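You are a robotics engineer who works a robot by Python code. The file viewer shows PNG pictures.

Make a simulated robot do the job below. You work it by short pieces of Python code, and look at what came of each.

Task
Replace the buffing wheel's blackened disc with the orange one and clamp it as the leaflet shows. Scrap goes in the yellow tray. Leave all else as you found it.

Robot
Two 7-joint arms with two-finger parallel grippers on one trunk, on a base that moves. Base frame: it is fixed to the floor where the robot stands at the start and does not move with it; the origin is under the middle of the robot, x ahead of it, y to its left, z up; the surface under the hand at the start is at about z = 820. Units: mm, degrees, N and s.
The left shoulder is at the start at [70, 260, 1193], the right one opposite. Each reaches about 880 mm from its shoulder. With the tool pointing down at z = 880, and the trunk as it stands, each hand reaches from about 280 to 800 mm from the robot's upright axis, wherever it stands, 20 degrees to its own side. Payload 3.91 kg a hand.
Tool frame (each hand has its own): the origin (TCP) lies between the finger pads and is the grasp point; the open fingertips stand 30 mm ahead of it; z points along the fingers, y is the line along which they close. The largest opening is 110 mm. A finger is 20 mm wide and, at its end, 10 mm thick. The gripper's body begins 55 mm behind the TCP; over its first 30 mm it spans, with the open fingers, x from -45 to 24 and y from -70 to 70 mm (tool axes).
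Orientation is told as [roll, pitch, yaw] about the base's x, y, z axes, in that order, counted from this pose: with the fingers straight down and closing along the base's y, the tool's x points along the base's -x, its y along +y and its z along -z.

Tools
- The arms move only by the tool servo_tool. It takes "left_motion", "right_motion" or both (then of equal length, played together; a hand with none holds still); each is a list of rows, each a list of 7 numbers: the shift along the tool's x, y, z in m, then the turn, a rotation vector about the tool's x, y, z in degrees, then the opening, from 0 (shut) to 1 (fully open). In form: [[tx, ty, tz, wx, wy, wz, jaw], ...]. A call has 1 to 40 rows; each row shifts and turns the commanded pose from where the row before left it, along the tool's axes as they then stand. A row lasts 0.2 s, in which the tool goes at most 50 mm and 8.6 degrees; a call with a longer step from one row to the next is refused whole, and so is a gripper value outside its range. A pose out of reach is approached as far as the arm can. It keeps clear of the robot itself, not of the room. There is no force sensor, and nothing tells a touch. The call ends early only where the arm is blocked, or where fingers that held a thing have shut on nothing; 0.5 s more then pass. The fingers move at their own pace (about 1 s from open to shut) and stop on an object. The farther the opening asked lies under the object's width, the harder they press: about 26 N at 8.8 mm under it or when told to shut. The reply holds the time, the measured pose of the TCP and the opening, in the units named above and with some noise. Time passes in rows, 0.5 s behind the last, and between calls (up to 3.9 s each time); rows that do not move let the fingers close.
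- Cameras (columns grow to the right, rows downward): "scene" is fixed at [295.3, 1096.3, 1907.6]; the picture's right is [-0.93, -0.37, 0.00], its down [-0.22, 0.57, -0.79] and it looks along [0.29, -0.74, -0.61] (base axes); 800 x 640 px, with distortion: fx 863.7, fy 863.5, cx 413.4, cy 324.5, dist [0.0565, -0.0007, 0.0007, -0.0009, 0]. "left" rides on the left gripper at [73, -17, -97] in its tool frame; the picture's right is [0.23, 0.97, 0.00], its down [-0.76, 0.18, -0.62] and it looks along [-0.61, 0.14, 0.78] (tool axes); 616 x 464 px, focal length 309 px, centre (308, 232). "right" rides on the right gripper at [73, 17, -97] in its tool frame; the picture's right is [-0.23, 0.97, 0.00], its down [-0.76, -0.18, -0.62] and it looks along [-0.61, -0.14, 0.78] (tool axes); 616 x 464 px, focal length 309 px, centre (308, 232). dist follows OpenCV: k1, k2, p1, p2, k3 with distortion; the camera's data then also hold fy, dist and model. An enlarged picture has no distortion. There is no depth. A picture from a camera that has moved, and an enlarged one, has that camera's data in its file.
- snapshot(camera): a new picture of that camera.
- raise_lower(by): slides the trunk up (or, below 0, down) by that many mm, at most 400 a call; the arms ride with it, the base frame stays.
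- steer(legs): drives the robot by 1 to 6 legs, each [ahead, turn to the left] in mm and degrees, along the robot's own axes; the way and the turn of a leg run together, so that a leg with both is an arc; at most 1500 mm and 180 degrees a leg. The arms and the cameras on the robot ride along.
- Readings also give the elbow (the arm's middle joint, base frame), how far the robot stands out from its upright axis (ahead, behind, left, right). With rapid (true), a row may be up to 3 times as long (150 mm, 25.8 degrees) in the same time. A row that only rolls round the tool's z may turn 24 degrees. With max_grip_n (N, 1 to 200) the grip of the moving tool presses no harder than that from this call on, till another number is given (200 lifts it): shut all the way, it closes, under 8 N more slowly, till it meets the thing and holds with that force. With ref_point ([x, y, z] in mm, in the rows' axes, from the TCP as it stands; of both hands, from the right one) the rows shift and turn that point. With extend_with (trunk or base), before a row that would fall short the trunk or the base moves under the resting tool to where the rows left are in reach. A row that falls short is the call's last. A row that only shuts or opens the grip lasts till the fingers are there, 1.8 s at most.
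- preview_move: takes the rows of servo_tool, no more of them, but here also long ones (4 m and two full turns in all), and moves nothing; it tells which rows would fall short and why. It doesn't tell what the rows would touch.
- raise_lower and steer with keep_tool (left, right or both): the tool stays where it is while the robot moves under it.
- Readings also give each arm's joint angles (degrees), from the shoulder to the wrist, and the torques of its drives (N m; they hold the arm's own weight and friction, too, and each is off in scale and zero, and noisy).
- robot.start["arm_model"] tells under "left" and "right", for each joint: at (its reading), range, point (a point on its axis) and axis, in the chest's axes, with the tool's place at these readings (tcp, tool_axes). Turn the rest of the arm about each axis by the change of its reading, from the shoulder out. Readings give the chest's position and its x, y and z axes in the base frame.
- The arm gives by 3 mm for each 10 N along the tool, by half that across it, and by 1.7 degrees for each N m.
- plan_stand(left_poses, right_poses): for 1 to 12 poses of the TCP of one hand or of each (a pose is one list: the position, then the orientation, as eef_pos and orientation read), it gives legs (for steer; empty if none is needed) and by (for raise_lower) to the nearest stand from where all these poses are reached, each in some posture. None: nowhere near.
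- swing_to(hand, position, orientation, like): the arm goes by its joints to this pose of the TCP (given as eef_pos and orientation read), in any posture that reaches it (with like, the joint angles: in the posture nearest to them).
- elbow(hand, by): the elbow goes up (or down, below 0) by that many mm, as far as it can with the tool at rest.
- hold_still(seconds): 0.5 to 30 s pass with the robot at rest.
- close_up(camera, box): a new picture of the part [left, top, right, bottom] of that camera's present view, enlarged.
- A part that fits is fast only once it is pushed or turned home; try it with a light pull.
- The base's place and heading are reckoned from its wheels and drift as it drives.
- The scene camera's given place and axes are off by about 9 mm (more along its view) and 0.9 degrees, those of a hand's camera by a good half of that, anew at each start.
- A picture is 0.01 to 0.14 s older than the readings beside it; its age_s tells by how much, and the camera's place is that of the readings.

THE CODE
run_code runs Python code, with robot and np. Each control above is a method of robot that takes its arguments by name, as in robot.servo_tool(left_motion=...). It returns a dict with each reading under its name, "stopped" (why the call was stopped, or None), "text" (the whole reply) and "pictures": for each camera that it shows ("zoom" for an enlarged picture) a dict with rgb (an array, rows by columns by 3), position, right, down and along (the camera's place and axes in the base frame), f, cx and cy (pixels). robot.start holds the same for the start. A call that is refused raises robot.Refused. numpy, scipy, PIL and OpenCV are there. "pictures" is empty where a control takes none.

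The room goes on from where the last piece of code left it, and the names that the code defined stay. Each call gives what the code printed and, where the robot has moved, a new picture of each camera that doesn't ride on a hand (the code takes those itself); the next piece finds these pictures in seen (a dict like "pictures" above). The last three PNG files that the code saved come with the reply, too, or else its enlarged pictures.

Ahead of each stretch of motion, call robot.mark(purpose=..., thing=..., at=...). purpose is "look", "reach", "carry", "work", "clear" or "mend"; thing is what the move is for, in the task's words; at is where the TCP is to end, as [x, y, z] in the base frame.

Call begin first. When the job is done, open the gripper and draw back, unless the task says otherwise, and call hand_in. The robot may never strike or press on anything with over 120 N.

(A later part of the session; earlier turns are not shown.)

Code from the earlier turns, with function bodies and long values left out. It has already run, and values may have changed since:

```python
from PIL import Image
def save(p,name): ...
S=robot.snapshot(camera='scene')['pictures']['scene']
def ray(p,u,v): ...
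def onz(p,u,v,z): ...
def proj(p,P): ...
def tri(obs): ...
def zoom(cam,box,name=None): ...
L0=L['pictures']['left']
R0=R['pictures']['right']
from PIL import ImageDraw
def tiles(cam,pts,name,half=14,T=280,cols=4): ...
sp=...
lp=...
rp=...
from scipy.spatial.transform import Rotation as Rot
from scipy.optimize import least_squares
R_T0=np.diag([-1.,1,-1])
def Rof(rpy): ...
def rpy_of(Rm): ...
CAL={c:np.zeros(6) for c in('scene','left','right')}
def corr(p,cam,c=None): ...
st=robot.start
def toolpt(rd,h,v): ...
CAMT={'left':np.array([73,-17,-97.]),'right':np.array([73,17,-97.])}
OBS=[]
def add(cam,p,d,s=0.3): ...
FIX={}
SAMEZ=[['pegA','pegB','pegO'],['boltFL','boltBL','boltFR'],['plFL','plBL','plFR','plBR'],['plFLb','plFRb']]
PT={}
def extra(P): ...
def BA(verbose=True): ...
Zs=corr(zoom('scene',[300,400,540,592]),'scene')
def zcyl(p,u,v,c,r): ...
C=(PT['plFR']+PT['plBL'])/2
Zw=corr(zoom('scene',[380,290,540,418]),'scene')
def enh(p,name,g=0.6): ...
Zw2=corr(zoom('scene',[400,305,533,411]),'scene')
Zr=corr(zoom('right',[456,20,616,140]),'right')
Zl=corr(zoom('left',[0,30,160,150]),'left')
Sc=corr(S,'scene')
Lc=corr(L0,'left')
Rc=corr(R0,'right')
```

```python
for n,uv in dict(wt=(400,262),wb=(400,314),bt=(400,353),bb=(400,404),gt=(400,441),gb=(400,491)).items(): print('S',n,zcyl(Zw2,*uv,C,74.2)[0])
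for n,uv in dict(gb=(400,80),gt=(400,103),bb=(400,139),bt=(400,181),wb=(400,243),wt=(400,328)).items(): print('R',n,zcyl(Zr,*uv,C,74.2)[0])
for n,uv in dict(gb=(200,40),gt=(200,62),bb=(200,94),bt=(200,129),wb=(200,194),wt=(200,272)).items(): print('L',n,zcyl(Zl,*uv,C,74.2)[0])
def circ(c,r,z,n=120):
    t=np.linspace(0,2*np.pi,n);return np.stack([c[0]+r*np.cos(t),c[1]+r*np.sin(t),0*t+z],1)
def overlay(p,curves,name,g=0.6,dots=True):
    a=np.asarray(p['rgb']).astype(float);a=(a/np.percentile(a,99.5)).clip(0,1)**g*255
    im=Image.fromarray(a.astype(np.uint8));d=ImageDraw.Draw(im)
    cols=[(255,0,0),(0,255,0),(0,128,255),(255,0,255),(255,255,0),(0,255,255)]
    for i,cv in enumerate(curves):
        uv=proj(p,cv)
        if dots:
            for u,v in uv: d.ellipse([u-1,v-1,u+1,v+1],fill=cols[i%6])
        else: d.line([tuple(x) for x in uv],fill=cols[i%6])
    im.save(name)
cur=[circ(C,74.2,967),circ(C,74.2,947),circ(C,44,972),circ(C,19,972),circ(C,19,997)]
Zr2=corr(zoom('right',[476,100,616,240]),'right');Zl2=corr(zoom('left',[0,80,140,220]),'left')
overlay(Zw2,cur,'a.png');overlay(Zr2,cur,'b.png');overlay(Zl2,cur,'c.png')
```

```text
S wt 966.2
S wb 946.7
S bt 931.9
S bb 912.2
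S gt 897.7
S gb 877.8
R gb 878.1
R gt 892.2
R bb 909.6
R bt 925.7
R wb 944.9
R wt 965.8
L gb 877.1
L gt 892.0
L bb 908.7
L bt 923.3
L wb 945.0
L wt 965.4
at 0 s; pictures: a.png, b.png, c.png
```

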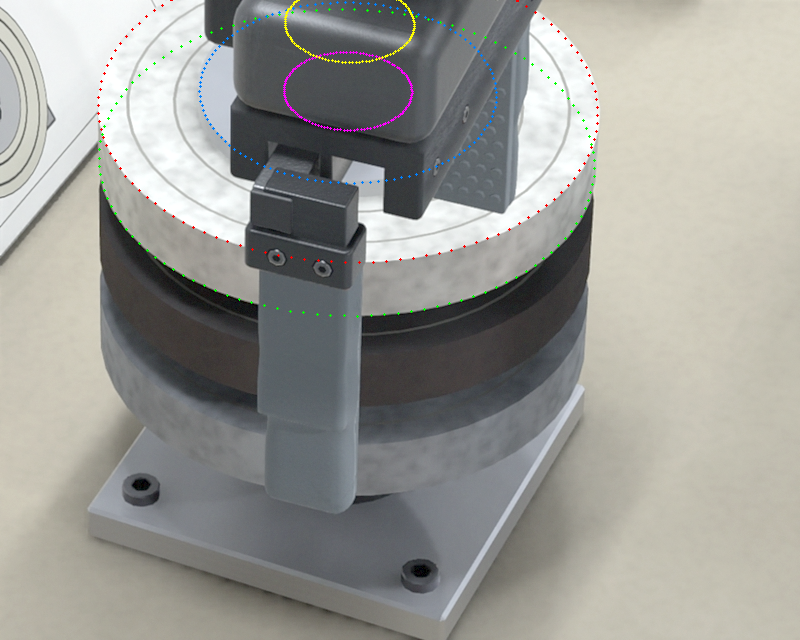

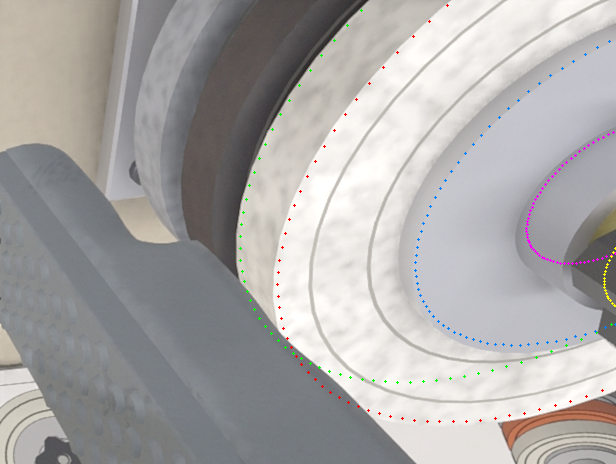

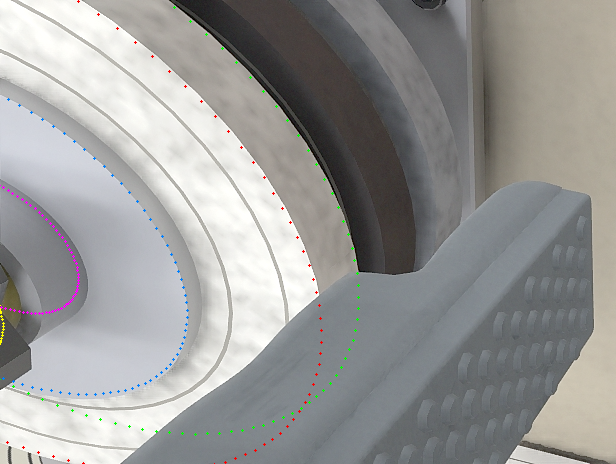

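```python
AM=st['arm_model']
def fk(h,q,chest=np.array([0.7,-0.6,1193.4]),full=False):
    m=AM[h];Rm=np.eye(3);t=np.zeros(3);pts=[]
    for i in range(7):
        a=np.array(m['axis'][i]);a=a/np.linalg.norm(a);p=np.array(m['point'][i]);pts.append(Rm@p+t+chest)
        Ri=Rot.from_rotvec(a*np.radians(q[i]-m['at'][i])).as_matrix()
        t=t+Rm@(p-Ri@p);Rm=Rm@Ri
    P=Rm@np.array(m['tcp'])+t+chest;RR=Rm@np.array(m['tool_axes']).T
    return (P,RR,pts) if full else (P,RR)
def ik(h,P,Rm,q0,chest=np.array([0.7,-0.6,1193.4]),w=0.01):
    lo,hi=np.array(AM[h]['range']).T
    def f(q):
        p,r=fk(h,q,chest);return np.concatenate([p-P,3*np.degrees(Rot.from_matrix(r@Rm.T).as_rotvec()),w*(q-q0)])
    s=least_squares(f,np.clip(q0,lo+.1,hi-.1),bounds=(lo,hi));return s.x,np.linalg.norm(s.fun[:6])
def Rz(a): return Rot.from_euler('z',a,degrees=True).as_matrix()
def Ry(a): return Rot.from_euler('y',a,degrees=True).as_matrix()
def Rdown(yaw,tilt=0): return Rz(yaw)@Ry(-tilt)@R_T0     # tilt>0: fingers lean ahead (camera low)
def Rflat(head,up=1,dip=0):   # fingers horizontal, closing vertically; up=+1: tool y up
    z=np.array([1.,0,0]);y=np.array([0,0,1.*up]);return Rz(head)@Ry(dip)@np.stack([np.cross(y,z),y,z],1)
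def hd(a): return np.array([np.cos(np.radians(a)),np.sin(np.radians(a)),0])
CMD={'left':[np.array([586.7,186.6,1125.5]),Rof([0,0,0]),1.0],'right':[np.array([588.7,-293.3,1111.2]),Rof([0,0,0]),1.0]}
def seg(a,b,step=40,ang=8,n=None,ease=False):
    rv=Rot.from_matrix(a[1].T@b[1]).as_rotvec()
    k=1.5 if ease else 1
    if n is None: n=max(1,int(np.ceil(k*max(np.linalg.norm(b[0]-a[0])/step,np.degrees(np.linalg.norm(rv))/ang)-1e-6)))
    out=[]
    for i in range(1,n+1):
        s=i/n
        if ease: s=3*s*s-2*s**3
        out.append([a[0]+(b[0]-a[0])*s,a[1]@Rot.from_rotvec(rv*s).as_matrix(),b[2]])
    return out
def W(p,Rm,j): return [np.array(p,float),Rm,float(j)]
def rows_of(start,poses):
    rows=[];a=start
    for b in poses:
        rows.append([*(a[1].T@(b[0]-a[0])/1000),*np.degrees(Rot.from_matrix(a[1].T@b[1]).as_rotvec()),b[2]]);a=b
    return [[float(x) for x in r] for r in rows]
def preview(h,poses):
    r=robot.preview_move(**{h+'_motion':rows_of(CMD[h],poses)});print(r['text']);return r
C=np.array([682.0,-56.2,0])
Z=lambda z:np.array([0,0,float(z)])
rng=np.random.default_rng(0)
def sols(h,P,Rm,n=12):
    lo,hi=np.array(AM[h]['range']).T;out=[]
    for i in range(n):
        q,e=ik(h,P,Rm,rng.uniform(lo,hi),w=0.001)
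        if e<0.5: out.append(q)
    out.sort(key=lambda q:q[2])
    for q in out[::max(1,len(out)//3)]: print('   ',q.round(0),'elbow',fk(h,q,full=True)[2][3].round(0))
    if not out: print('   none')
for up in(1,-1):
    print('left white',up);sols('left',C+Z(956)-82*hd(-30),Rflat(-30,up))
    print('right black',up);sols('right',C+Z(922)-82*hd(20),Rflat(20,up))
    print('right orange',up);sols('right',np.array([585.5,150,852])-82*hd(10),Rflat(10,up))
    print('right tray',up);sols('right',np.array([690,-447,880]),Rflat(0,up,18))
print('right knob');sols('right',C+Z(1025),Rdown(0),30)
print('left knob');sols('left',C+Z(1025),Rdown(0),30)
print('right flange');sols('right',C+Z(1000),Rdown(0),30)
print('right table');sols('right',np.array([560,-250,855]),Rdown(0),30)
preview('right',[W(C+Z(1110),Rdown(0),1),W(C+Z(1025),Rdown(0),1),W(C+Z(1000),Rdown(0),1),W([560,-250,1000],Rdown(0),1),W([560,-250,855],Rdown(0),1)]);
```

```text
left white 1
    [ 44.  19. -79. 102.  36. -34. -55.] elbow [330. 355. 933.]
    [ 18.   2. -35. 103.   3. -28. -80.] elbow [215. 253. 842.]
    [  10.  -23.   -3.  102.  -25.  -31. -101.] elbow [159. 110. 856.]
right black 1
    [  90.   -4. -147.  101.  -81. -103.  -43.] elbow [ 447. -217. 1170.]
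    [  58.   27. -111.  103.   67.  -40.  130.] elbow [ 362. -404.  996.]
    [  6.  -6. -12. 107.  -9. -25.  89.] elbow [ 139. -215.  823.]
right orange 1
    [ 22. -14. -84.  73.  72. -19.  97.] elbow [ 209. -142.  861.]
    [  0. -23. -48.  81.  39.   3.  73.] elbow [ 92. -92. 854.]
    [  0. -23. -48.  81.  39.   3.  73.] elbow [ 92. -92. 854.]
    [  0. -23. -48.  81.  39.   3.  73.] elbow [ 92. -92. 854.]
right tray 1
    [  89.   49. -147.   86.   33.  -35. -163.] elbow [ 330. -536. 1165.]
    [ 57.  59. -90.  87.  17. -28. 172.] elbow [ 259. -568. 1073.]
    [ 23.   9.  29.  86. -35. -37.  99.] elbow [ 240. -337.  863.]
left white -1
    [  73.   15. -125.   99.   63.  -47.  147.] elbow [ 421.  333. 1068.]
    [ 49.  20. -88. 101.  41. -35. 129.] elbow [350. 360. 957.]
    [ 10. -23.  -3. 102. -25. -31.  79.] elbow [159. 110. 856.]
    [ 10. -23.  -3. 102. -25. -31.  79.] elbow [159. 110. 856.]
right black -1
    [  90.   -4. -147.  101.  -81. -103.  137.] elbow [ 447. -217. 1170.]
    [ 26.  23. -60. 106.  34. -28. -68.] elbow [ 241. -383.  877.]
    [ 16.  14. -41. 107.  19. -26. -76.] elbow [ 194. -336.  843.]
    [  8.   2. -22. 107.   1. -24. -86.] elbow [ 154. -263.  823.]
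right orange -1
    [  75.  -23. -143.   83.    2. -103.   46.] elbow [ 393.  -96. 1080.]
    [ 17. -14. -77.  75.  67. -14. -87.] elbow [ 185. -137.  853.]
    [ 11. -17. -66.  77.  57.  -6. -94.] elbow [ 148. -125.  848.]
    [   0.  -23.  -48.   81.   39.    3. -107.] elbow [ 92. -92. 854.]
right tray -1
    [  71.   57. -112.   87.   23.  -30.    1.] elbow [ 282. -564. 1109.]
    [ 42.  57. -65.  88.   9. -26. -18.] elbow [ 236. -561. 1031.]
    [ 19.  36.  -9.  88. -14. -27. -49.] elbow [ 203. -477.  911.]
right knob
    [  82.  -21.  -26.   18.   68. -115.  -42.] elbow [ 418. -110. 1174.]
    [  82.  -21.  -26.   18.   68. -115.  -42.] elbow [ 418. -110. 1174.]
    [  85.  -23.  -20.   12.   69. -109.  -43.] elbow [ 416. -103. 1191.]
    [  83.  -15.   21.   17.  -69. -115.   79.] elbow [ 439. -172. 1174.]
left knob
   none
right flange
    [  82.  -23.  -19.   14.   69. -107.  -43.] elbow [ 416. -104. 1174.]
right table
    [  97.   27. -120.   90.  -63.    6.  152.] elbow [ 418. -410. 1222.]
    [ 85.  30. -97.  86. -81.  -3. 146.] elbow [ 411. -426. 1162.]
    [ 83.  31. -92.  85. -84.  -6. 145.] elbow [ 409. -426. 1149.]
right hand would fall short: row 1, 2 (row 1: joint 3 at its end (1 is at the shoulder); short by 42.0 mm and 0.0 degrees; another posture of the arm reaches the last pose; with extend_with the robot looks for a place from which the rows are in reach)
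at 0 s; pictures: scene
```

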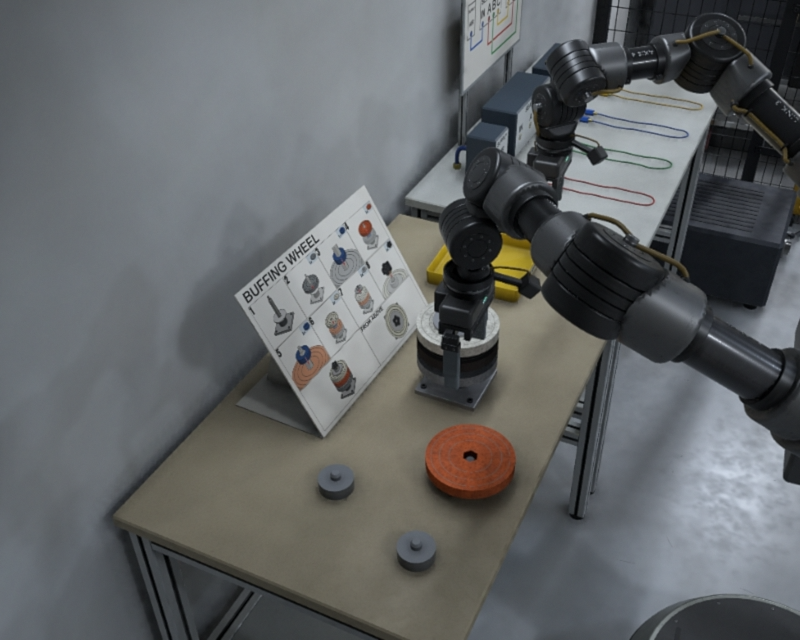

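```python
from scipy.optimize import minimize
def margin(h,P,Rm,chest,seeds):
    lo,hi=np.array(AM[h]['range']).T;best=None
    for q0 in seeds:
        q,e=ik(h,P,Rm,np.array(q0,float),chest,w=0.001)
        if e>0.5: continue
        def eq(x):
            p,r=fk(h,x[:7],chest);return np.concatenate([(p-P)/10,np.degrees(Rot.from_matrix(r@Rm.T).as_rotvec())])
        s=minimize(lambda x:-x[7],np.r_[q,0],jac=lambda x:np.r_[np.zeros(7),-1],constraints=[dict(type='eq',fun=eq),dict(type='ineq',fun=lambda x:np.r_[x[:6]-lo[:6]-x[7],hi[:6]-x[:6]-x[7]])],method='SLSQP',options=dict(maxiter=30,ftol=1e-2))
        if np.abs(eq(s.x)).max()<0.1 and(best is None or s.x[7]>best[7]): best=s.x
    return best
import time;t0=time.time()
sd=[[110,10,-115,60,-75,20,100]];sf=[[30,10,-60,100,30,-25,90]]
for dx,dz in[(0,0),(0,120),(0,230),(60,0),(60,120),(60,230),(110,0),(110,120)]:
    ch=np.array([dx,0,1193.4+dz]);o=[]
    for n,h,P,Rm,s in[('Rknob+',"right",C+Z(1100),Rdown(30),sd),('Rflange','right',C+Z(1000),Rdown(30),sd),('Lknob+',"left",C+Z(1100),Rdown(-30),sd),('Rblack','right',C+Z(922)-82*hd(20),Rflat(20,1),sf),('Rorange','right',np.array([585.5,150,852])-82*hd(10),Rflat(10,1),sf),('Lorange','left',np.array([585.5,150,852])-82*hd(-10),Rflat(-10,-1),sf),('Lpeg','left',np.array([608,337,852])-82*hd(0),Rflat(0,-1),sf)]:
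        b=margin(h,P,Rm,ch,s);o.append(f"{n}:{'--' if b is None else round(b[7])}")
    print(dx,dz,o,round(time.time()-t0))
print(robot.plan_stand(right_poses=[[682,-56,1100,0,0,0],[682,-56,1000,0,0,0]])['text'])
```

```text
0 0 ['Rknob+:--', 'Rflange:--', 'Lknob+:--', 'Rblack:38', 'Rorange:10', 'Lorange:30', 'Lpeg:34'] 1
0 120 ['Rknob+:-1', 'Rflange:--', 'Lknob+:--', 'Rblack:43', 'Rorange:0', 'Lorange:43', 'Lpeg:50'] 1
0 230 ['Rknob+:--', 'Rflange:--', 'Lknob+:--', 'Rblack:34', 'Rorange:--', 'Lorange:33', 'Lpeg:41'] 2
60 0 ['Rknob+:15', 'Rflange:18', 'Lknob+:--', 'Rblack:28', 'Rorange:10', 'Lorange:23', 'Lpeg:26'] 3
60 120 ['Rknob+:19', 'Rflange:19', 'Lknob+:--', 'Rblack:44', 'Rorange:2', 'Lorange:43', 'Lpeg:50'] 4
60 230 ['Rknob+:19', 'Rflange:14', 'Lknob+:--', 'Rblack:37', 'Rorange:--', 'Lorange:35', 'Lpeg:42'] 6
110 0 ['Rknob+:22', 'Rflange:23', 'Lknob+:3', 'Rblack:21', 'Rorange:10', 'Lorange:19', 'Lpeg:21'] 7
110 120 ['Rknob+:23', 'Rflange:23', 'Lknob+:7', 'Rblack:42', 'Rorange:4', 'Lorange:43', 'Lpeg:46'] 8
legs: [[150.0, 0.0]]
by: 0.0
at 0 s; pictures: scene
```

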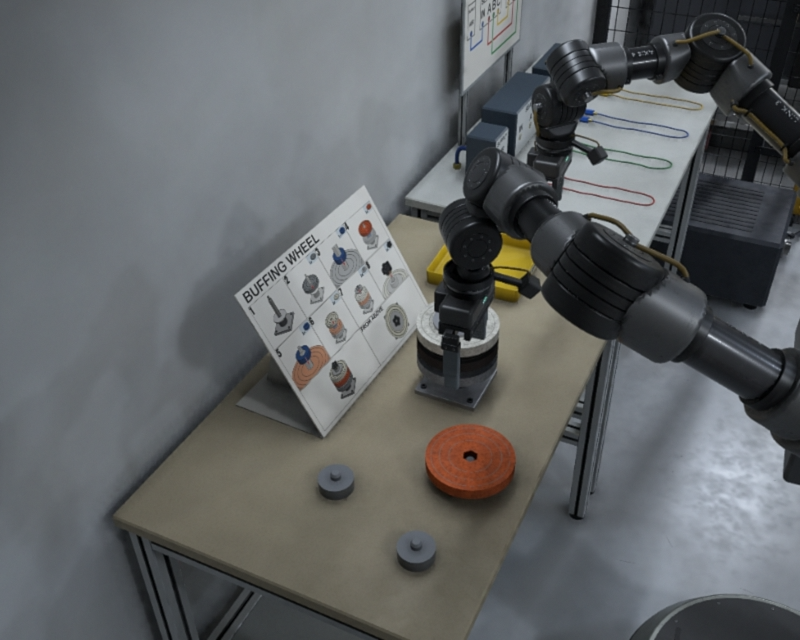

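```python
for r_ in(22,26,30): print(r_,zcyl(Lc,9.2,185,C,r_),zcyl(Lc,9.5,191.3,C,r_),zcyl(Rc,602.3,180,C,r_),zcyl(Rc,602.9,186,C,r_))
print('hub',zcyl(Zl2,42,315,C,20),zcyl(Zr2,566,275,C,20),zcyl(Zl2,87,285,C,20))
OR=np.array([585.5,150,852])
for d,a,dz in[(0,20,0),(30,15,0),(40,20,0),(60,15,0),(20,25,0),(40,15,60)]:
    b0=d*hd(a/2);Ri=Rz(-a);ch=np.array([0,0,1193.4+dz]);o=[]
    for n,h,P,Rm,s in[('Rknob+',"right",C+Z(1100),Rdown(30),sd),('Rflange','right',C+Z(1000),Rdown(30),sd),('Rblack','right',C+Z(922)-82*hd(20),Rflat(20,1),sf),('Rblack+','right',C+Z(1060)-82*hd(20),Rflat(20,1),sf),('Rorange','right',OR-82*hd(10),Rflat(10,1),sf),('Rtray','right',np.array([690,-447,880]),Rflat(0,1,18),sf),('Lwhite','left',C+Z(956)-82*hd(-25),Rflat(-25,-1),sf),('Lwhite+','left',C+Z(1060)-82*hd(-25),Rflat(-25,-1),sf)]:
        b=margin(h,Ri@(P-b0),Ri@Rm,ch,s);o.append(f"{n}:{'--' if b is None else round(b[7])}")
    print(d,a,dz,o,(b0+Rz(a)@CMD['right'][0]).round(0))
zoom('scene',[420,130,600,400],'a.png');enh(zoom('scene',[500,70,640,230]),'b.png',0.5)
```

```text
22 None None [991.0, 968.2] [991.6, 977.7]
26 [999.2, 978.0] None [995.7, 963.5] [997.8, 971.6]
30 [1004.8, 972.4] [1005.0, 981.9] [999.9, 959.4] [1002.4, 966.9]
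hub [985.9, 970.9] [985.4, 976.9] [970.4, 953.1]
0 20 0 ['Rknob+:13', 'Rflange:17', 'Rblack:22', 'Rblack+:6', 'Rorange:17', 'Rtray:45', 'Lwhite:19', 'Lwhite+:20'] [ 654.  -74. 1111.]
30 15 0 ['Rknob+:15', 'Rflange:19', 'Rblack:21', 'Rblack+:4', 'Rorange:15', 'Rtray:42', 'Lwhite:25', 'Lwhite+:25'] [ 674. -127. 1111.]
40 20 0 ['Rknob+:15', 'Rflange:19', 'Rblack:17', 'Rblack+:--', 'Rorange:16', 'Rtray:40', 'Lwhite:20', 'Lwhite+:20'] [ 693.  -67. 1111.]
60 15 0 ['Rknob+:17', 'Rflange:20', 'Rblack:17', 'Rblack+:--', 'Rorange:15', 'Rtray:38', 'Lwhite:25', 'Lwhite+:25'] [ 704. -123. 1111.]
20 25 0 ['Rknob+:13', 'Rflange:17', 'Rblack:16', 'Rblack+:--', 'Rorange:17', 'Rtray:42', 'Lwhite:14', 'Lwhite+:15'] [ 677.  -13. 1111.]
40 15 60 ['Rknob+:18', 'Rflange:21', 'Rblack:30', 'Rblack+:9', 'Rorange:15', 'Rtray:49', 'Lwhite:24', 'Lwhite+:25'] [ 684. -126. 1111.]
at 0 s; pictures: a.png, b.png
```

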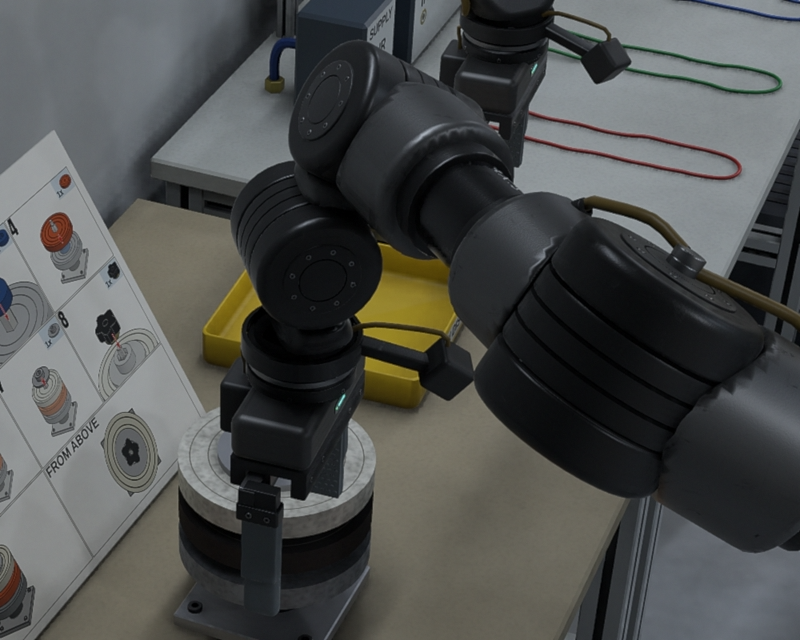

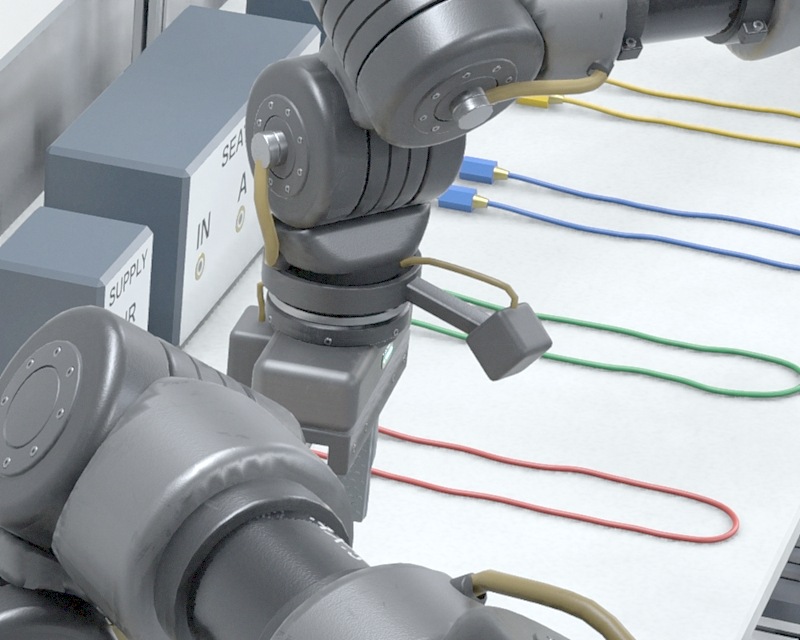

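```python
for d,a,dz in[(0,18,100),(20,16,100),(20,16,140),(20,20,100),(20,20,140),(0,22,120)]:
    b0=d*hd(a/2);Ri=Rz(-a);ch=np.array([0,0,1193.4+dz]);o=[]
    for n,h,P,Rm,s in[('Rknob+',"right",C+Z(1080),Rdown(30),sd),('Rflange','right',C+Z(1000),Rdown(30),sd),('Rtable','right',np.array([580,-230,852]),Rdown(30),sd),('Rblack','right',C+Z(922)-82*hd(20),Rflat(20,1),sf),('Rblack+','right',C+Z(1050)-82*hd(20),Rflat(20,1),sf),('Rorange','right',OR-82*hd(10),Rflat(10,1),sf),('Rtray','right',np.array([690,-447,880]),Rflat(0,1,18),sf),('Lwhite','left',C+Z(956)-82*hd(-25),Rflat(-25,-1),sf),('Lwhite+','left',C+Z(1050)-82*hd(-25),Rflat(-25,-1),sf)]:
        b=margin(h,Ri@(P-b0),Ri@Rm,ch,s);o.append(f"{n}:{'--' if b is None else round(b[7])}")
        if (d,a,dz)==(20,16,100): print(n,b.round(0),(b0+Rz(a)@fk(h,b[:7],ch,True)[2][3]).round(0))
    print(d,a,dz,o,(b0+Rz(a)@CMD['right'][0]).round(0))
```

```text
0 18 100 ['Rknob+:18', 'Rflange:21', 'Rtable:28', 'Rblack:41', 'Rblack+:20', 'Rorange:15', 'Rtray:61', 'Lwhite:18', 'Lwhite+:21'] [ 651.  -97. 1111.]
Rknob+ [ 112.   19. -128.   77.  -65.   27.  133.   19.] [ 519. -227. 1413.]
Rflange [ 102.   19. -125.   74.  -62.   19.  132.   22.] [ 533. -225. 1354.]
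Rtable [  84.   47. -120.   97.  -57.   -8.  124.   27.] [ 493. -403. 1250.]
Rblack [  5.  31. -49. 105.  45. -12. 111.  39.] [ 252. -383.  960.]
Rblack+ [  9.  34. -46. 126.  46. -33. 100.  18.] [ 283. -394.  976.]
Rorange [  8.  -9. -64.  67.  70.   1. 102.  14.] [ 199. -128.  930.]
Rtray [ -5.  59. -27.  86.  23. -16. 155.  58.] [ 254. -531. 1086.]
Lwhite [ 41.  -2. -92.  73.  39. -19. 131.  21.] [ 266.  298. 1010.]
Lwhite+ [ 51.   1. -94.  88.  39. -34. 131.  24.] [ 305.  327. 1054.]
20 16 100 ['Rknob+:19', 'Rflange:22', 'Rtable:27', 'Rblack:39', 'Rblack+:18', 'Rorange:14', 'Rtray:58', 'Lwhite:21', 'Lwhite+:24'] [ 667. -117. 1111.]
20 16 140 ['Rknob+:20', 'Rflange:23', 'Rtable:30', 'Rblack:47', 'Rblack+:24', 'Rorange:11', 'Rtray:62', 'Lwhite:19', 'Lwhite+:23'] [ 667. -117. 1111.]
20 20 100 ['Rknob+:19', 'Rflange:21', 'Rtable:28', 'Rblack:37', 'Rblack+:15', 'Rorange:16', 'Rtray:54', 'Lwhite:17', 'Lwhite+:20'] [ 673.  -71. 1111.]
20 20 140 ['Rknob+:20', 'Rflange:23', 'Rtable:31', 'Rblack:44', 'Rblack+:21', 'Rorange:13', 'Rtray:56', 'Lwhite:15', 'Lwhite+:19'] [ 673.  -71. 1111.]
0 22 120 ['Rknob+:19', 'Rflange:22', 'Rtable:29', 'Rblack:42', 'Rblack+:20', 'Rorange:15', 'Rtray:55', 'Lwhite:12', 'Lwhite+:16'] [ 656.  -51. 1111.]
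at 0 s; pictures: none, as the robot has not moved
```

```python
robot.mark(purpose='reach',thing='clamp knob of the buffing wheel',at=[667,-117,1111])
r=robot.raise_lower(by=90,keep_tool='both');print(r['text'])
r=robot.steer(legs=[[20,16]]);print(r['text']);RD=r;print(r['pictures'].keys())
R1=robot.snapshot(camera='right')['pictures']['right'];L1=robot.snapshot(camera='left')['pictures']['left']
save(R1,'a.png');save(L1,'b.png')
```

```text
t: 2.0
left_eef_pos: [587.0, 186.2, 1125.0]
left_orientation: [-0.1, -0.1, 0.0]
left_opening: 109.9
left_joint angles: [114.4, 18.2, -113.9, 83.5, -76.9, 24.7, 153.3]
left_joint torques: [24.81, 1.3, 8.53, -1.15, 0.19, -0.17, -0.09]
left_elbow: [413.2, 351.4, 1420.6]
right_eef_pos: [589.5, -293.3, 1107.8]
right_orientation: [-0.1, 0.0, 0.0]
right_opening: 110.1
right_joint angles: [114.6, 29.4, -118.7, 84.3, -76.3, 22.8, 142.2]
right_joint torques: [20.97, -2.49, 6.55, -3.46, -0.11, 0.14, 0.04]
right_elbow: [388.2, -422.4, 1410.5]
trunk travel left (down, up): [-793.0, 147.0]
robot x, y, heading: [1.3, -0.2, -0.2]
stands out: [643.0, 284.0, 430.0, 505.0]
chest position: [0.1, 0.3, 1279.8]
chest axes: [[1.0, 0.0, -0.0003], [0.0, 1.0, 0.0001], [0.0003, -0.0001, 1.0]]
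t: 4.1
left_eef_pos: [531.9, 346.8, 1124.7]
left_orientation: [0.0, 0.0, 16.3]
left_opening: 109.9
left_joint angles: [114.3, 18.2, -113.9, 83.4, -76.9, 24.7, 153.2]
left_joint torques: [24.03, 1.77, 9.0, -0.59, 0.33, -0.27, -0.15]
left_elbow: [317.5, 455.2, 1421.3]
right_eef_pos: [667.8, -113.3, 1109.5]
right_orientation: [0.0, 0.0, 16.2]
right_opening: 110.1
right_joint angles: [114.7, 29.5, -118.5, 84.5, -76.4, 22.7, 142.3]
right_joint torques: [20.42, -2.58, 6.94, -2.9, -0.06, 0.07, 0.16]
right_elbow: [510.8, -294.6, 1408.0]
trunk travel left (down, up): [-790.0, 150.0]
robot x, y, heading: [19.2, 4.9, 16.3]
stands out: [642.0, 284.0, 430.0, 506.0]
chest position: [21.3, 2.1, 1281.4]
chest axes: [[0.96, 0.2801, -0.0002], [-0.2801, 0.96, 0.0005], [0.0003, -0.0005, 1.0]]
dict_keys([])
at 4 s; pictures: scene, a.png, b.png
```

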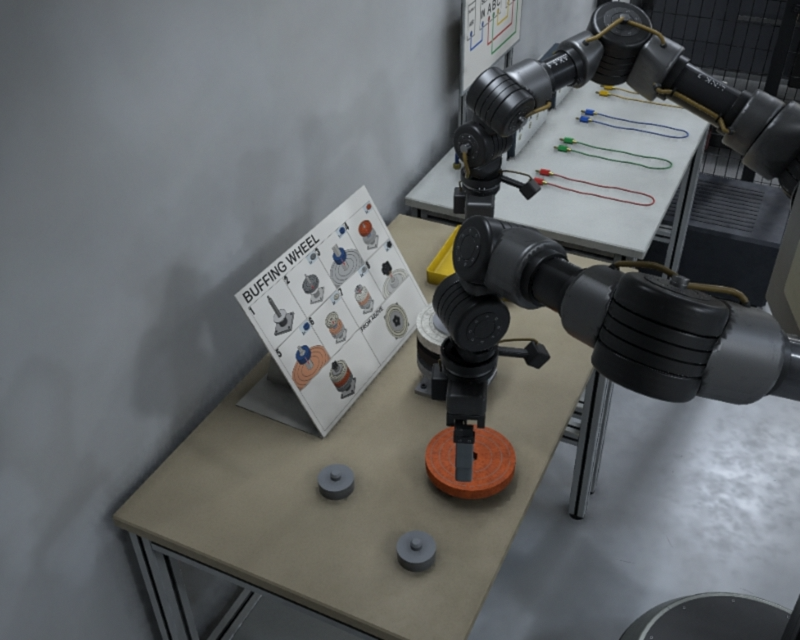

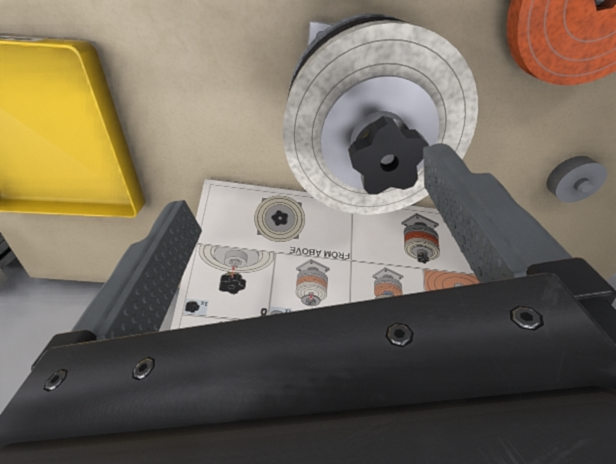

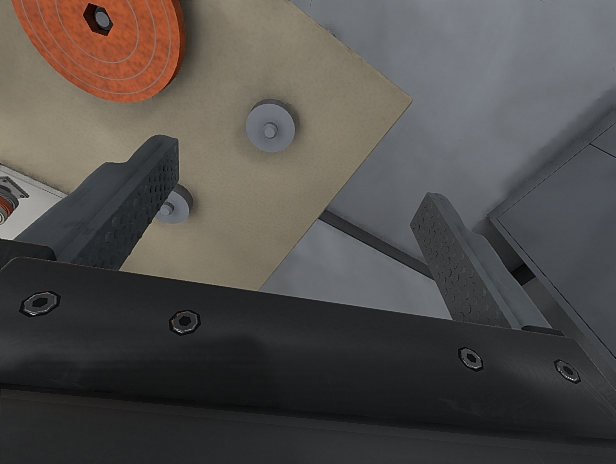

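```python
def pred(cam,p,names): 
    q=corr(p,cam);return {n:tuple(proj(q,PT[n] if isinstance(n,str) else n)[0].round(1)) for n in names}
PT['tcFL']=np.array([501.1,475.2,820])
a=pred('left',L1,['pegA','pegB','pegO','hexO','tcFL']);tiles('left',a,'a.png',half=18,cols=5,T=280)
b=pred('right',R1,['pegA','plFR','knobpic']);b['lfRin']=(210,184);b['tcBR']=(30,278);tiles('right',b,'b.png',half=18,cols=5)
Zk=zoom('right',[325,100,445,200]);enh(Zk,'c.png',0.5)
```

```text
at 4 s; pictures: a.png, b.png, c.png
```

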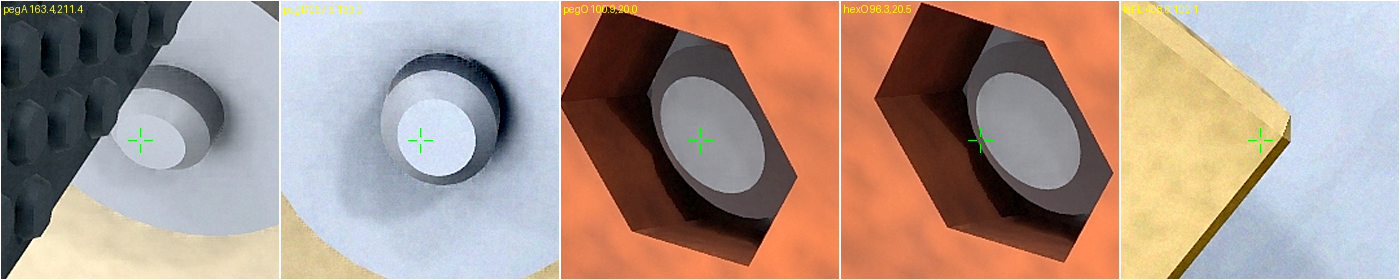

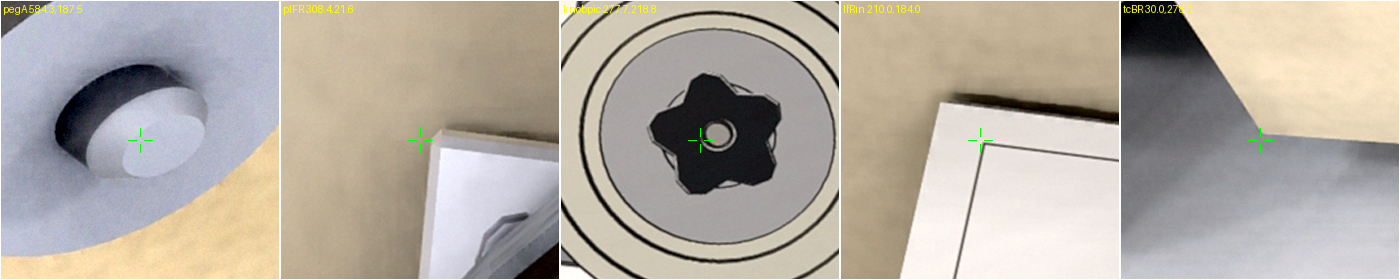

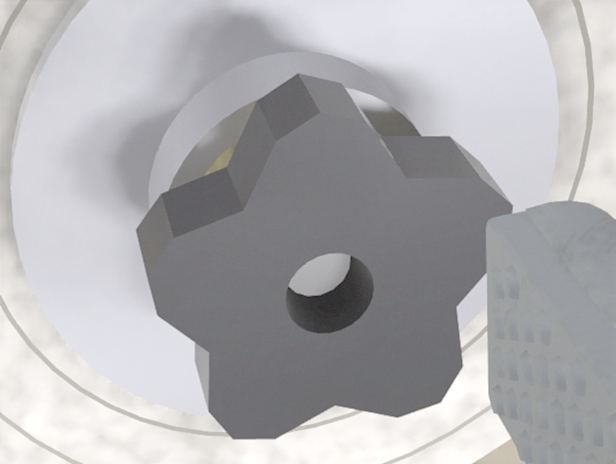

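```python
def addt(cam,p,cen,picks,half,s=0.3):
    add(cam,p,{n:(cen[n][0]+(u-140)*half/140,cen[n][1]+(v-140)*half/140) for n,(u,v) in picks.items()},s)
add('left',L0,dict(tcFL=(573.7,49.2)),0.5);add('right',R0,dict(lfRin=(374.9,222.2)))
OLD={tuple(L0['position']),tuple(R0['position'])}
addt('left',L1,a,dict(pegA=(151,141),pegB=(156.5,137),pegO=(152.5,135),hexO=(155,135.5),tcFL=(163,138)),18)
addt('right',R1,b,dict(pegA=(164,146),plFR=(158,147),knobpic=(159,135),lfRin=(144,144)),18)
# fingertip observations in the tool frame (no pose noise)
OBS[:]=[o for o in OBS if o[2] not in FIX]
def nominal(h):
    s=-1 if h=='left' else 1
    al=np.array([-0.6055,-s*0.1411,0.7832]);al/=np.linalg.norm(al);rt=np.cross([0,0,1],al);rt=-rt/np.linalg.norm(rt)
    return dict(position=CAMT[h],right=rt,down=np.cross(al,rt),along=al,f=308.8,cx=308.,cy=232.)
print(nominal('left'),nominal('right'))
TOBS=[('left',[10,-55,30],(178.1,138.6)),('left',[10,55,30],(427.2,191.9)),('right',[10,-55,30],(184.7,199.7)),('right',[10,55,30],(423.7,147.1))]
SOBS=[]   # scene pixel of a known robot point (present stand)
PN={};BS=np.zeros(3)
def move_cam(q,t,rv):
    Rr=Rot.from_rotvec(np.radians(rv)).as_matrix();q=dict(q)
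    q['position']=q['position']+t
    for k in('right','down','along'): q[k]=Rr@q[k]
    return q
def BA(verbose=True):
    names=sorted({o[2] for o in OBS})
    for n in names:
        if n not in PT:
            os_=[o for o in OBS if o[2]==n]
            PT[n]=tri([(corr(o[1],o[0]),*o[3]) for o in os_])[0] if len(os_)>1 else onz(corr(os_[0][1],os_[0][0]),*os_[0][3],835)
    cams=['scene','left','right'];G={}
    for o in OBS: G.setdefault((o[0],tuple(o[1]['position']),o[1]['f'],o[1]['cx'],o[1]['cy']),[]).append(o)
    keys=sorted({k[1] for k in G if k[0]!='scene'});o0=21+3*len(names)
    def un(x): return {c:x[6*i:6*i+6] for i,c in enumerate(cams)},x[18:21],{n:x[21+3*i:24+3*i] for i,n in enumerate(names)},{k:x[o0+6*i:o0+6*i+6] for i,k in enumerate(keys)}
    def res(x):
        Cc,B,P,N=un(x);r=[]
        for (cam,k,*_),os_ in G.items():
            q=corr(os_[0][1],cam,Cc[cam])
            if cam!='scene':
                q=move_cam(q,N[k][:3],N[k][3:])
                if k in OLD: q=move_cam(q,Rz(B[2])@q['position']-q['position']+[B[0],B[1],0],[0,0,B[2]])
            r+=list(((proj(q,[P[o[2]] for o in os_])-[o[3] for o in os_])/np.array([o[4] for o in os_])[:,None]).ravel())
        for h,v,uv in TOBS: r+=list((proj(corr(nominal(h),h,Cc[h]),v)[0]-uv)/3)
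        for v,uv in SOBS: r+=list((proj(corr(S,'scene',Cc['scene']),v)[0]-uv)/0.9)
        r+=list(Cc['scene']/[6,6,12,.6,.6,.6])+list(Cc['left']/[3,3,5,.35,.35,.35])+list(Cc['right']/[3,3,5,.35,.35,.35])+list(B/[1.5,1.5,0.4])
        for k in keys: r+=list(N[k]/[.9,.9,.9,.07,.07,.07])
        for g in SAMEZ: r+=[(P[n][2]-P[g[0]][2])/0.3 for n in g[1:]]
        return np.array(r+extra(P))
    x0=np.concatenate([CAL[c] for c in cams]+[BS]+[PT[n] for n in names]+[PN.get(k,np.zeros(6)) for k in keys])
    sol=least_squares(res,x0,loss='soft_l1',f_scale=2,max_nfev=30)
    Cc,B,P,N=un(sol.x);CAL.update(Cc);PT.update(P);PN.update(N);BS[:]=B
    sd=np.sqrt(np.diag(np.linalg.pinv(sol.jac.T@sol.jac)))
    for i,c in enumerate(cams): print(c,CAL[c].round(2),sd[6*i:6*i+6].round(2))
    print('base',B)
    if verbose:
        for i,n in enumerate(names): print(n,PT[n].round(1),sd[21+3*i:24+3*i].round(1))
        for k in keys: print(np.array(k),N[k])
    r=res(sol.x);ol=[o for g in G.values() for o in g];print('cost',sol.cost,[(o[0],o[2],(r[2*i:2*i+2]).round(1).tolist()) for i,o in enumerate(ol) if np.abs(r[2*i:2*i+2]).max()>1.5],'tips',r[2*len(ol):2*len(ol)+8].round(1))
add('right',Zk,dict(knob=(330,293)),1.5);PT['knob']=C+Z(1018)
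_ex=extra
def extra(P): return _ex(P)+list((P['knob']-(P['plFR']+P['plBL'])/2)[:2]/0.4)
BA()
def full(p,cam):
    q=corr(p,cam);n=PN.get(tuple(p['position']))
    return q if n is None else move_cam(q,n[:3],n[3:])
Zkc=full(Zk,'right');K=PT['knob']
for uv in[(276,141),(320,113),(364,120),(409,177),(467,178),(457,307),(462,365),(442,402),(398,417),(335,405),(276,438),(232,439),(210,411),(209,353),(171,323),(158,315),(169,237),(244,210),(287,299),(373,287)]:
    d=onz(Zkc,*uv,K[2])-K;print(uv,round(np.hypot(*d[:2]),1),round(np.degrees(np.arctan2(d[1],d[0])),1))
print(zcyl(Zkc,299,74,K,25.5),zcyl(Zkc,300,52,K,20),zcyl(Zkc,240,110,K,20))
```

```text
{'position': array([ 73., -17., -97.]), 'right': array([ 0.23,  0.97, -0.  ]), 'down': array([-0.76,  0.18, -0.62]), 'along': array([-0.61,  0.14,  0.78]), 'f': 308.8, 'cx': 308.0, 'cy': 232.0} {'position': array([ 73.,  17., -97.]), 'right': array([-0.23,  0.97, -0.  ]), 'down': array([-0.76, -0.18, -0.62]), 'along': array([-0.61, -0.14,  0.78]), 'f': 308.8, 'cx': 308.0, 'cy': 232.0}
scene [  2.5    0.22 -20.42  -0.41  -0.79   0.26] [3.86 4.26 6.17 0.15 0.15 0.18]
left [0.46 1.24 6.4  0.5  0.29 0.09] [1.   1.06 1.65 0.21 0.2  0.16]
right [ 3.77 -1.84  1.77  0.07 -0.58  0.3 ] [1.02 1.1  1.7  0.21 0.19 0.16]
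base [0.11 0.35 0.09]
boltBL [732.3 -11.  834.7] [1.7 1.3 2.4]
boltFL [638.4  -5.3 834.7] [1.5 1.1 2.4]
boltFR [632.6 -99.1 834.7] [1.5 1.3 2.4]
hexO [584.6 151.7 861.4] [1.3 1.1 2.5]
knob [ 682.4  -55.  1014. ] [1.6 1.2 2.4]
knobpic [ 841.2 -141.8  862.9] [2.2 1.6 2.5]
lfLin [853.3 160.  830.9] [2.2 1.5 2.7]
lfRin [ 811.9 -239.9  830.3] [2.3 1.9 3. ]
pegA [782.3 259.  852.9] [2.  1.5 2.4]
pegB [606.7 339.9 852.9] [1.5 1.6 2.4]
pegO [584.8 151.5 852.9] [1.3 1.2 2.5]
plBL [744.7   0.2 830.3] [1.7 1.2 2.5]
plBR [ 737.5 -117.2  830.4] [1.8 1.4 2.5]
plFL [627.3   7.4 830.4] [1.4 1.1 2.5]
plFLb [626.5   7.5 819.4] [1.5 1.3 2.7]
plFR [ 620.  -110.2  830.4] [1.5 1.3 2.5]
plFRb [ 619.2 -110.5  819.4] [1.6 1.4 2.8]
tcFL [498.8 479.8 816.3] [1.8 2.6 3.7]
[ 464.1  309.4 1221.8] [ 0.37 -0.1  -0.34 -0.    0.    0.02]
[ 513.3  170.2 1221.6] [-0.44 -0.02  0.25  0.    0.02 -0.02]
[ 515.6 -275.6 1209. ] [ 0.48  0.14 -0.26  0.01 -0.01 -0.01]
[ 593.1 -117.  1207.5] [-0.33 -0.08  0.3  -0.02  0.   -0.01]
cost 10.71165011163231 [] tips [ 0.4  0.3 -0.1  0.2  0.2 -0.3 -0.1 -0.1]
(276, 141) 24.8 -151.3
(320, 113) 26.6 -165.4
(364, 120) 25.1 -178.5
(409, 177) 19.0 157.6
(467, 178) 23.4 139.5
(457, 307) 19.0 85.8
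(462, 365) 24.6 64.1
(442, 402) 26.9 50.5
(398, 417) 24.8 36.3
(335, 405) 18.9 14.0
(276, 438) 24.8 -7.7
(232, 439) 27.0 -22.0
(210, 411) 24.8 -35.2
(209, 353) 19.1 -56.9
(171, 323) 23.0 -75.5
(158, 315) 24.8 -79.4
(169, 237) 25.6 -107.0
(244, 210) 18.8 -129.3
(287, 299) 6.2 -78.6
(373, 287) 6.1 101.3
[995.1, 879.9] [968.5, 890.2] [986.3, 886.2]
at 4 s; pictures: none, as the robot has not moved
```

```python
def est(h,rd,p=None):
    Rm=Rof(rd[h+'_orientation']);e=[np.array(rd[h+'_eef_pos'])]
    if p is not None: e.append(np.array(p['position'])-Rm@CAMT[h])
    return np.mean(e,0),Rm
print(est('left',RD,L1)[0],est('right',RD,R1)[0])
CMD['left']=W(est('left',RD,L1)[0],Rdown(16.27),1);CMD['right']=W(est('right',RD,R1)[0],Rdown(16.25),1)
C=np.array([682.4,-55.0,0])
from scipy.interpolate import PchipInterpolator
from scipy.spatial.transform import Slerp
def flow(start,wps,step=38,ang=7.5,n=None,smooth=0.12,jaw_at=0.0):
    """one flowing path through waypoints (corners rounded), eased at both ends"""
    ps=[start]+wps
    c=[0]
    for a,b in zip(ps,ps[1:]): c.append(c[-1]+max(np.linalg.norm(b[0]-a[0])/step,np.degrees(Rot.from_matrix(a[1].T@b[1]).magnitude())/ang,0.3))
    c=np.array(c);Pf=PchipInterpolator(c,np.array([p[0] for p in ps]));Rf=Slerp(c,Rot.from_matrix([p[1] for p in ps]))
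    m=n or int(np.ceil(c[-1]))+1
    while True:
        w=np.ones(m)
        if m>=3: w[0]=w[-1]=0.45
        if m>=6: w[1]=w[-2]=0.85
        s=np.minimum(np.cumsum(w)/w.sum()*c[-1],c[-1])
        out=[[Pf(x),Rf(x).as_matrix(),ps[min(len(ps)-1,np.searchsorted(c,x-1e-9))][2]] for x in s]
        rr=np.array(rows_of(start,out))
        if np.linalg.norm(rr[:,:3],axis=1).max()<0.0495 and np.linalg.norm(rr[:,3:6],axis=1).max()<8.55: return out
        assert n is None,'too few rows'
        m+=1
def go(left=None,right=None,quiet=False,**kw):
    global RD
    P={h:list(p) for h,p in(('left',left),('right',right)) if p}
    n=max(len(p) for p in P.values())
    for h in P: P[h]+= [P[h][-1]]*(n-len(P[h]))
    for i in range(0,n,40):
        r=robot.servo_tool(**{h+'_motion':rows_of(CMD[h],p[i:i+40]) for h,p in P.items()},**kw);RD=r
        for h,p in P.items(): CMD[h]=[np.array(x) if k<2 else x for k,x in enumerate(p[i:i+40][-1])]
        if r['stopped']: print('STOPPED',r['stopped']);print(r['text']);break
    extra_=[l for l in r['text'].split('\n') if l.split(':')[0] not in r]
    if extra_: print(extra_)
    for h in P:
        p,Rm=est(h,r,r['pictures'].get(h))
        print(f"t={r['t']} {h} pos",p.round(1),'err',(p-CMD[h][0]).round(1),'rot',np.degrees(Rot.from_matrix(Rm@CMD[h][1].T).as_rotvec()).round(1),'open',r[h+'_opening'])
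        if not quiet: print('    q',r[h+'_joint angles'],'tau',r[h+'_joint torques'])
    return r
HL=-25
pl=flow(CMD['left'],[W(C+Z(955.5)-150*hd(HL),Rflat(HL,-1),24.5/110)])
pr=flow(CMD['right'],[W(C+Z(1070),Rdown(14.5),0.68),W(C+Z(1021),Rdown(14.5),0.68)],n=len(pl))
print(len(pl));preview('left',pl);preview('right',pr+seg(pr[-1],W(pr[-1][0],Rdown(14.5+144),.68),n=6)+seg(W(pr[-1][0],Rdown(14.5+144),.68),W(pr[-1][0],Rdown(14.5+288),.68),n=6));
for p in pl[::3]: print(p[0].round(0),p[1][:,2].round(2),(p[0]+p[1]@CAMT['left']).round(0))
```

```text
[ 530.65  346.5  1124.75] [ 667.87 -113.13 1110.  ]
15
every row is in reach
every row is in reach
[ 531.  335. 1119.] [ 0.04 -0.04 -1.  ] [ 463.  301. 1215.]
[ 534.  264. 1084.] [ 0.27 -0.27 -0.92] [ 450.  243. 1170.]
[ 538.  190. 1046.] [ 0.52 -0.44 -0.74] [ 438.  176. 1116.]
[ 541.  115. 1009.] [ 0.73 -0.51 -0.46] [ 430.  102. 1058.]
[545.  41. 972.] [ 0.87 -0.47 -0.14] [427.  21. 998.]
at 4 s; pictures: scene
```

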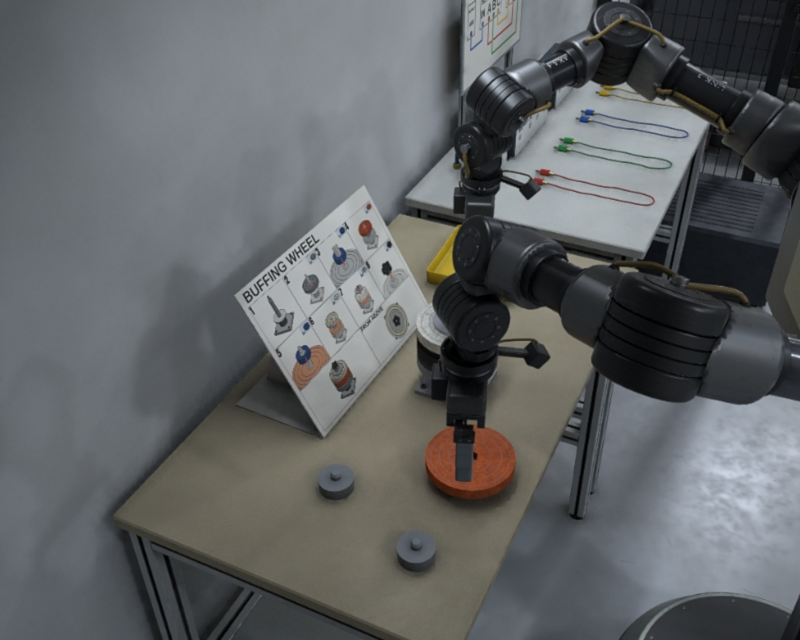

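```python
robot.mark(purpose='reach',thing='clamp knob',at=[682,-55,1021])
r=go(left=pl,right=pr);print(r['pictures'].keys(),r['chest position'],r['left_elbow'],r['right_elbow'])
def snap(cam): return robot.snapshot(camera=cam)['pictures'][cam]
R2=snap('right');L2=snap('left');print(R2['position'],r['pictures'].get('right',{}).get('position'))
save(R2,'a.png');save(L2,'b.png');enh(zoom('scene',[390,250,570,420]),'c.png')
```

```text
t=7.5 left pos [546.9   8.1 954.8] err [ 0.4 -0.3 -0.7] rot [ 0.2 -0.1  0. ] open 24.0
    q [13.4, -1.3, -54.7, 93.6, 13.0, -14.4, 96.8] tau [12.95, -7.23, 3.98, 10.33, 0.72, 0.83, -0.09]
t=7.5 right pos [ 682.4  -55.4 1020. ] err [ 0.  -0.4 -1. ] rot [0.  0.3 0.2] open 75.0
    q [104.6, 20.4, -121.6, 75.1, -67.8, 20.0, 146.4] tau [22.73, -0.59, 5.86, -2.9, 0.03, 0.02, 0.16]
dict_keys([]) [21.2, 2.2, 1281.5] [122.8, 269.1, 918.1] [533.0, -228.2, 1354.4]
[ 607.4  -57.5 1119.5] None
at 7 s; pictures: scene, a.png, b.png, c.png
```

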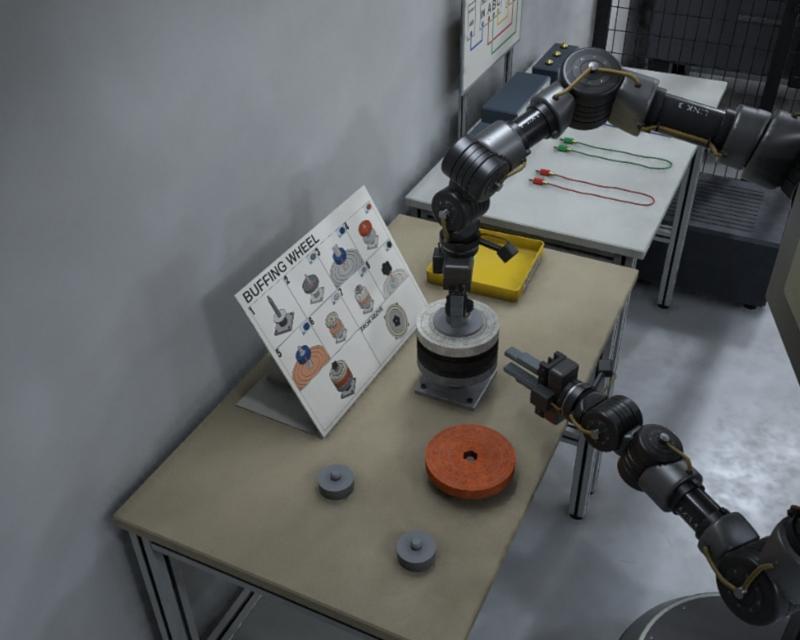

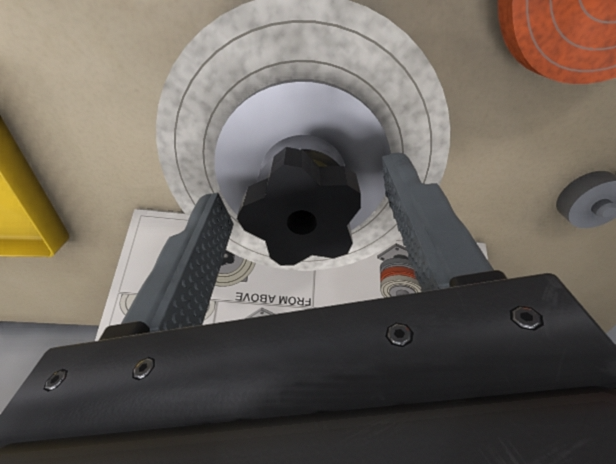

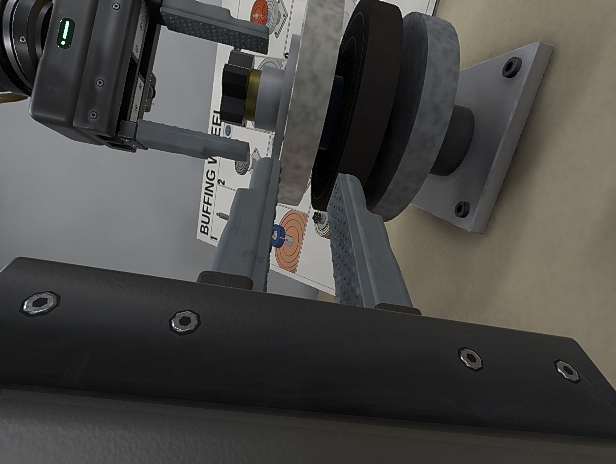

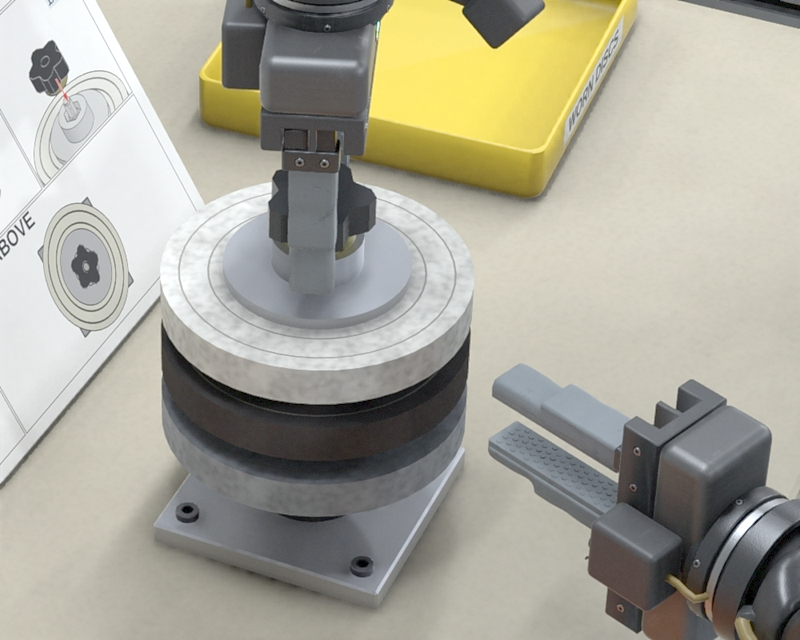

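```python
a=pred('left',L2,['boltFL','boltFR','plFL','plFR','plFLb']);tiles('left',a,'a.png',half=18,cols=5)
b=pred('right',R2,['knob','pegA','lfRin','knobpic']);b['t1']=(218,194);b['t2']=(384,155);tiles('right',b,'b.png',half=18,cols=5)
Zl3=zoom('left',[190,30,330,170]);enh(Zl3,'c.png')
```

```text
at 7 s; pictures: a.png, b.png, c.png
```

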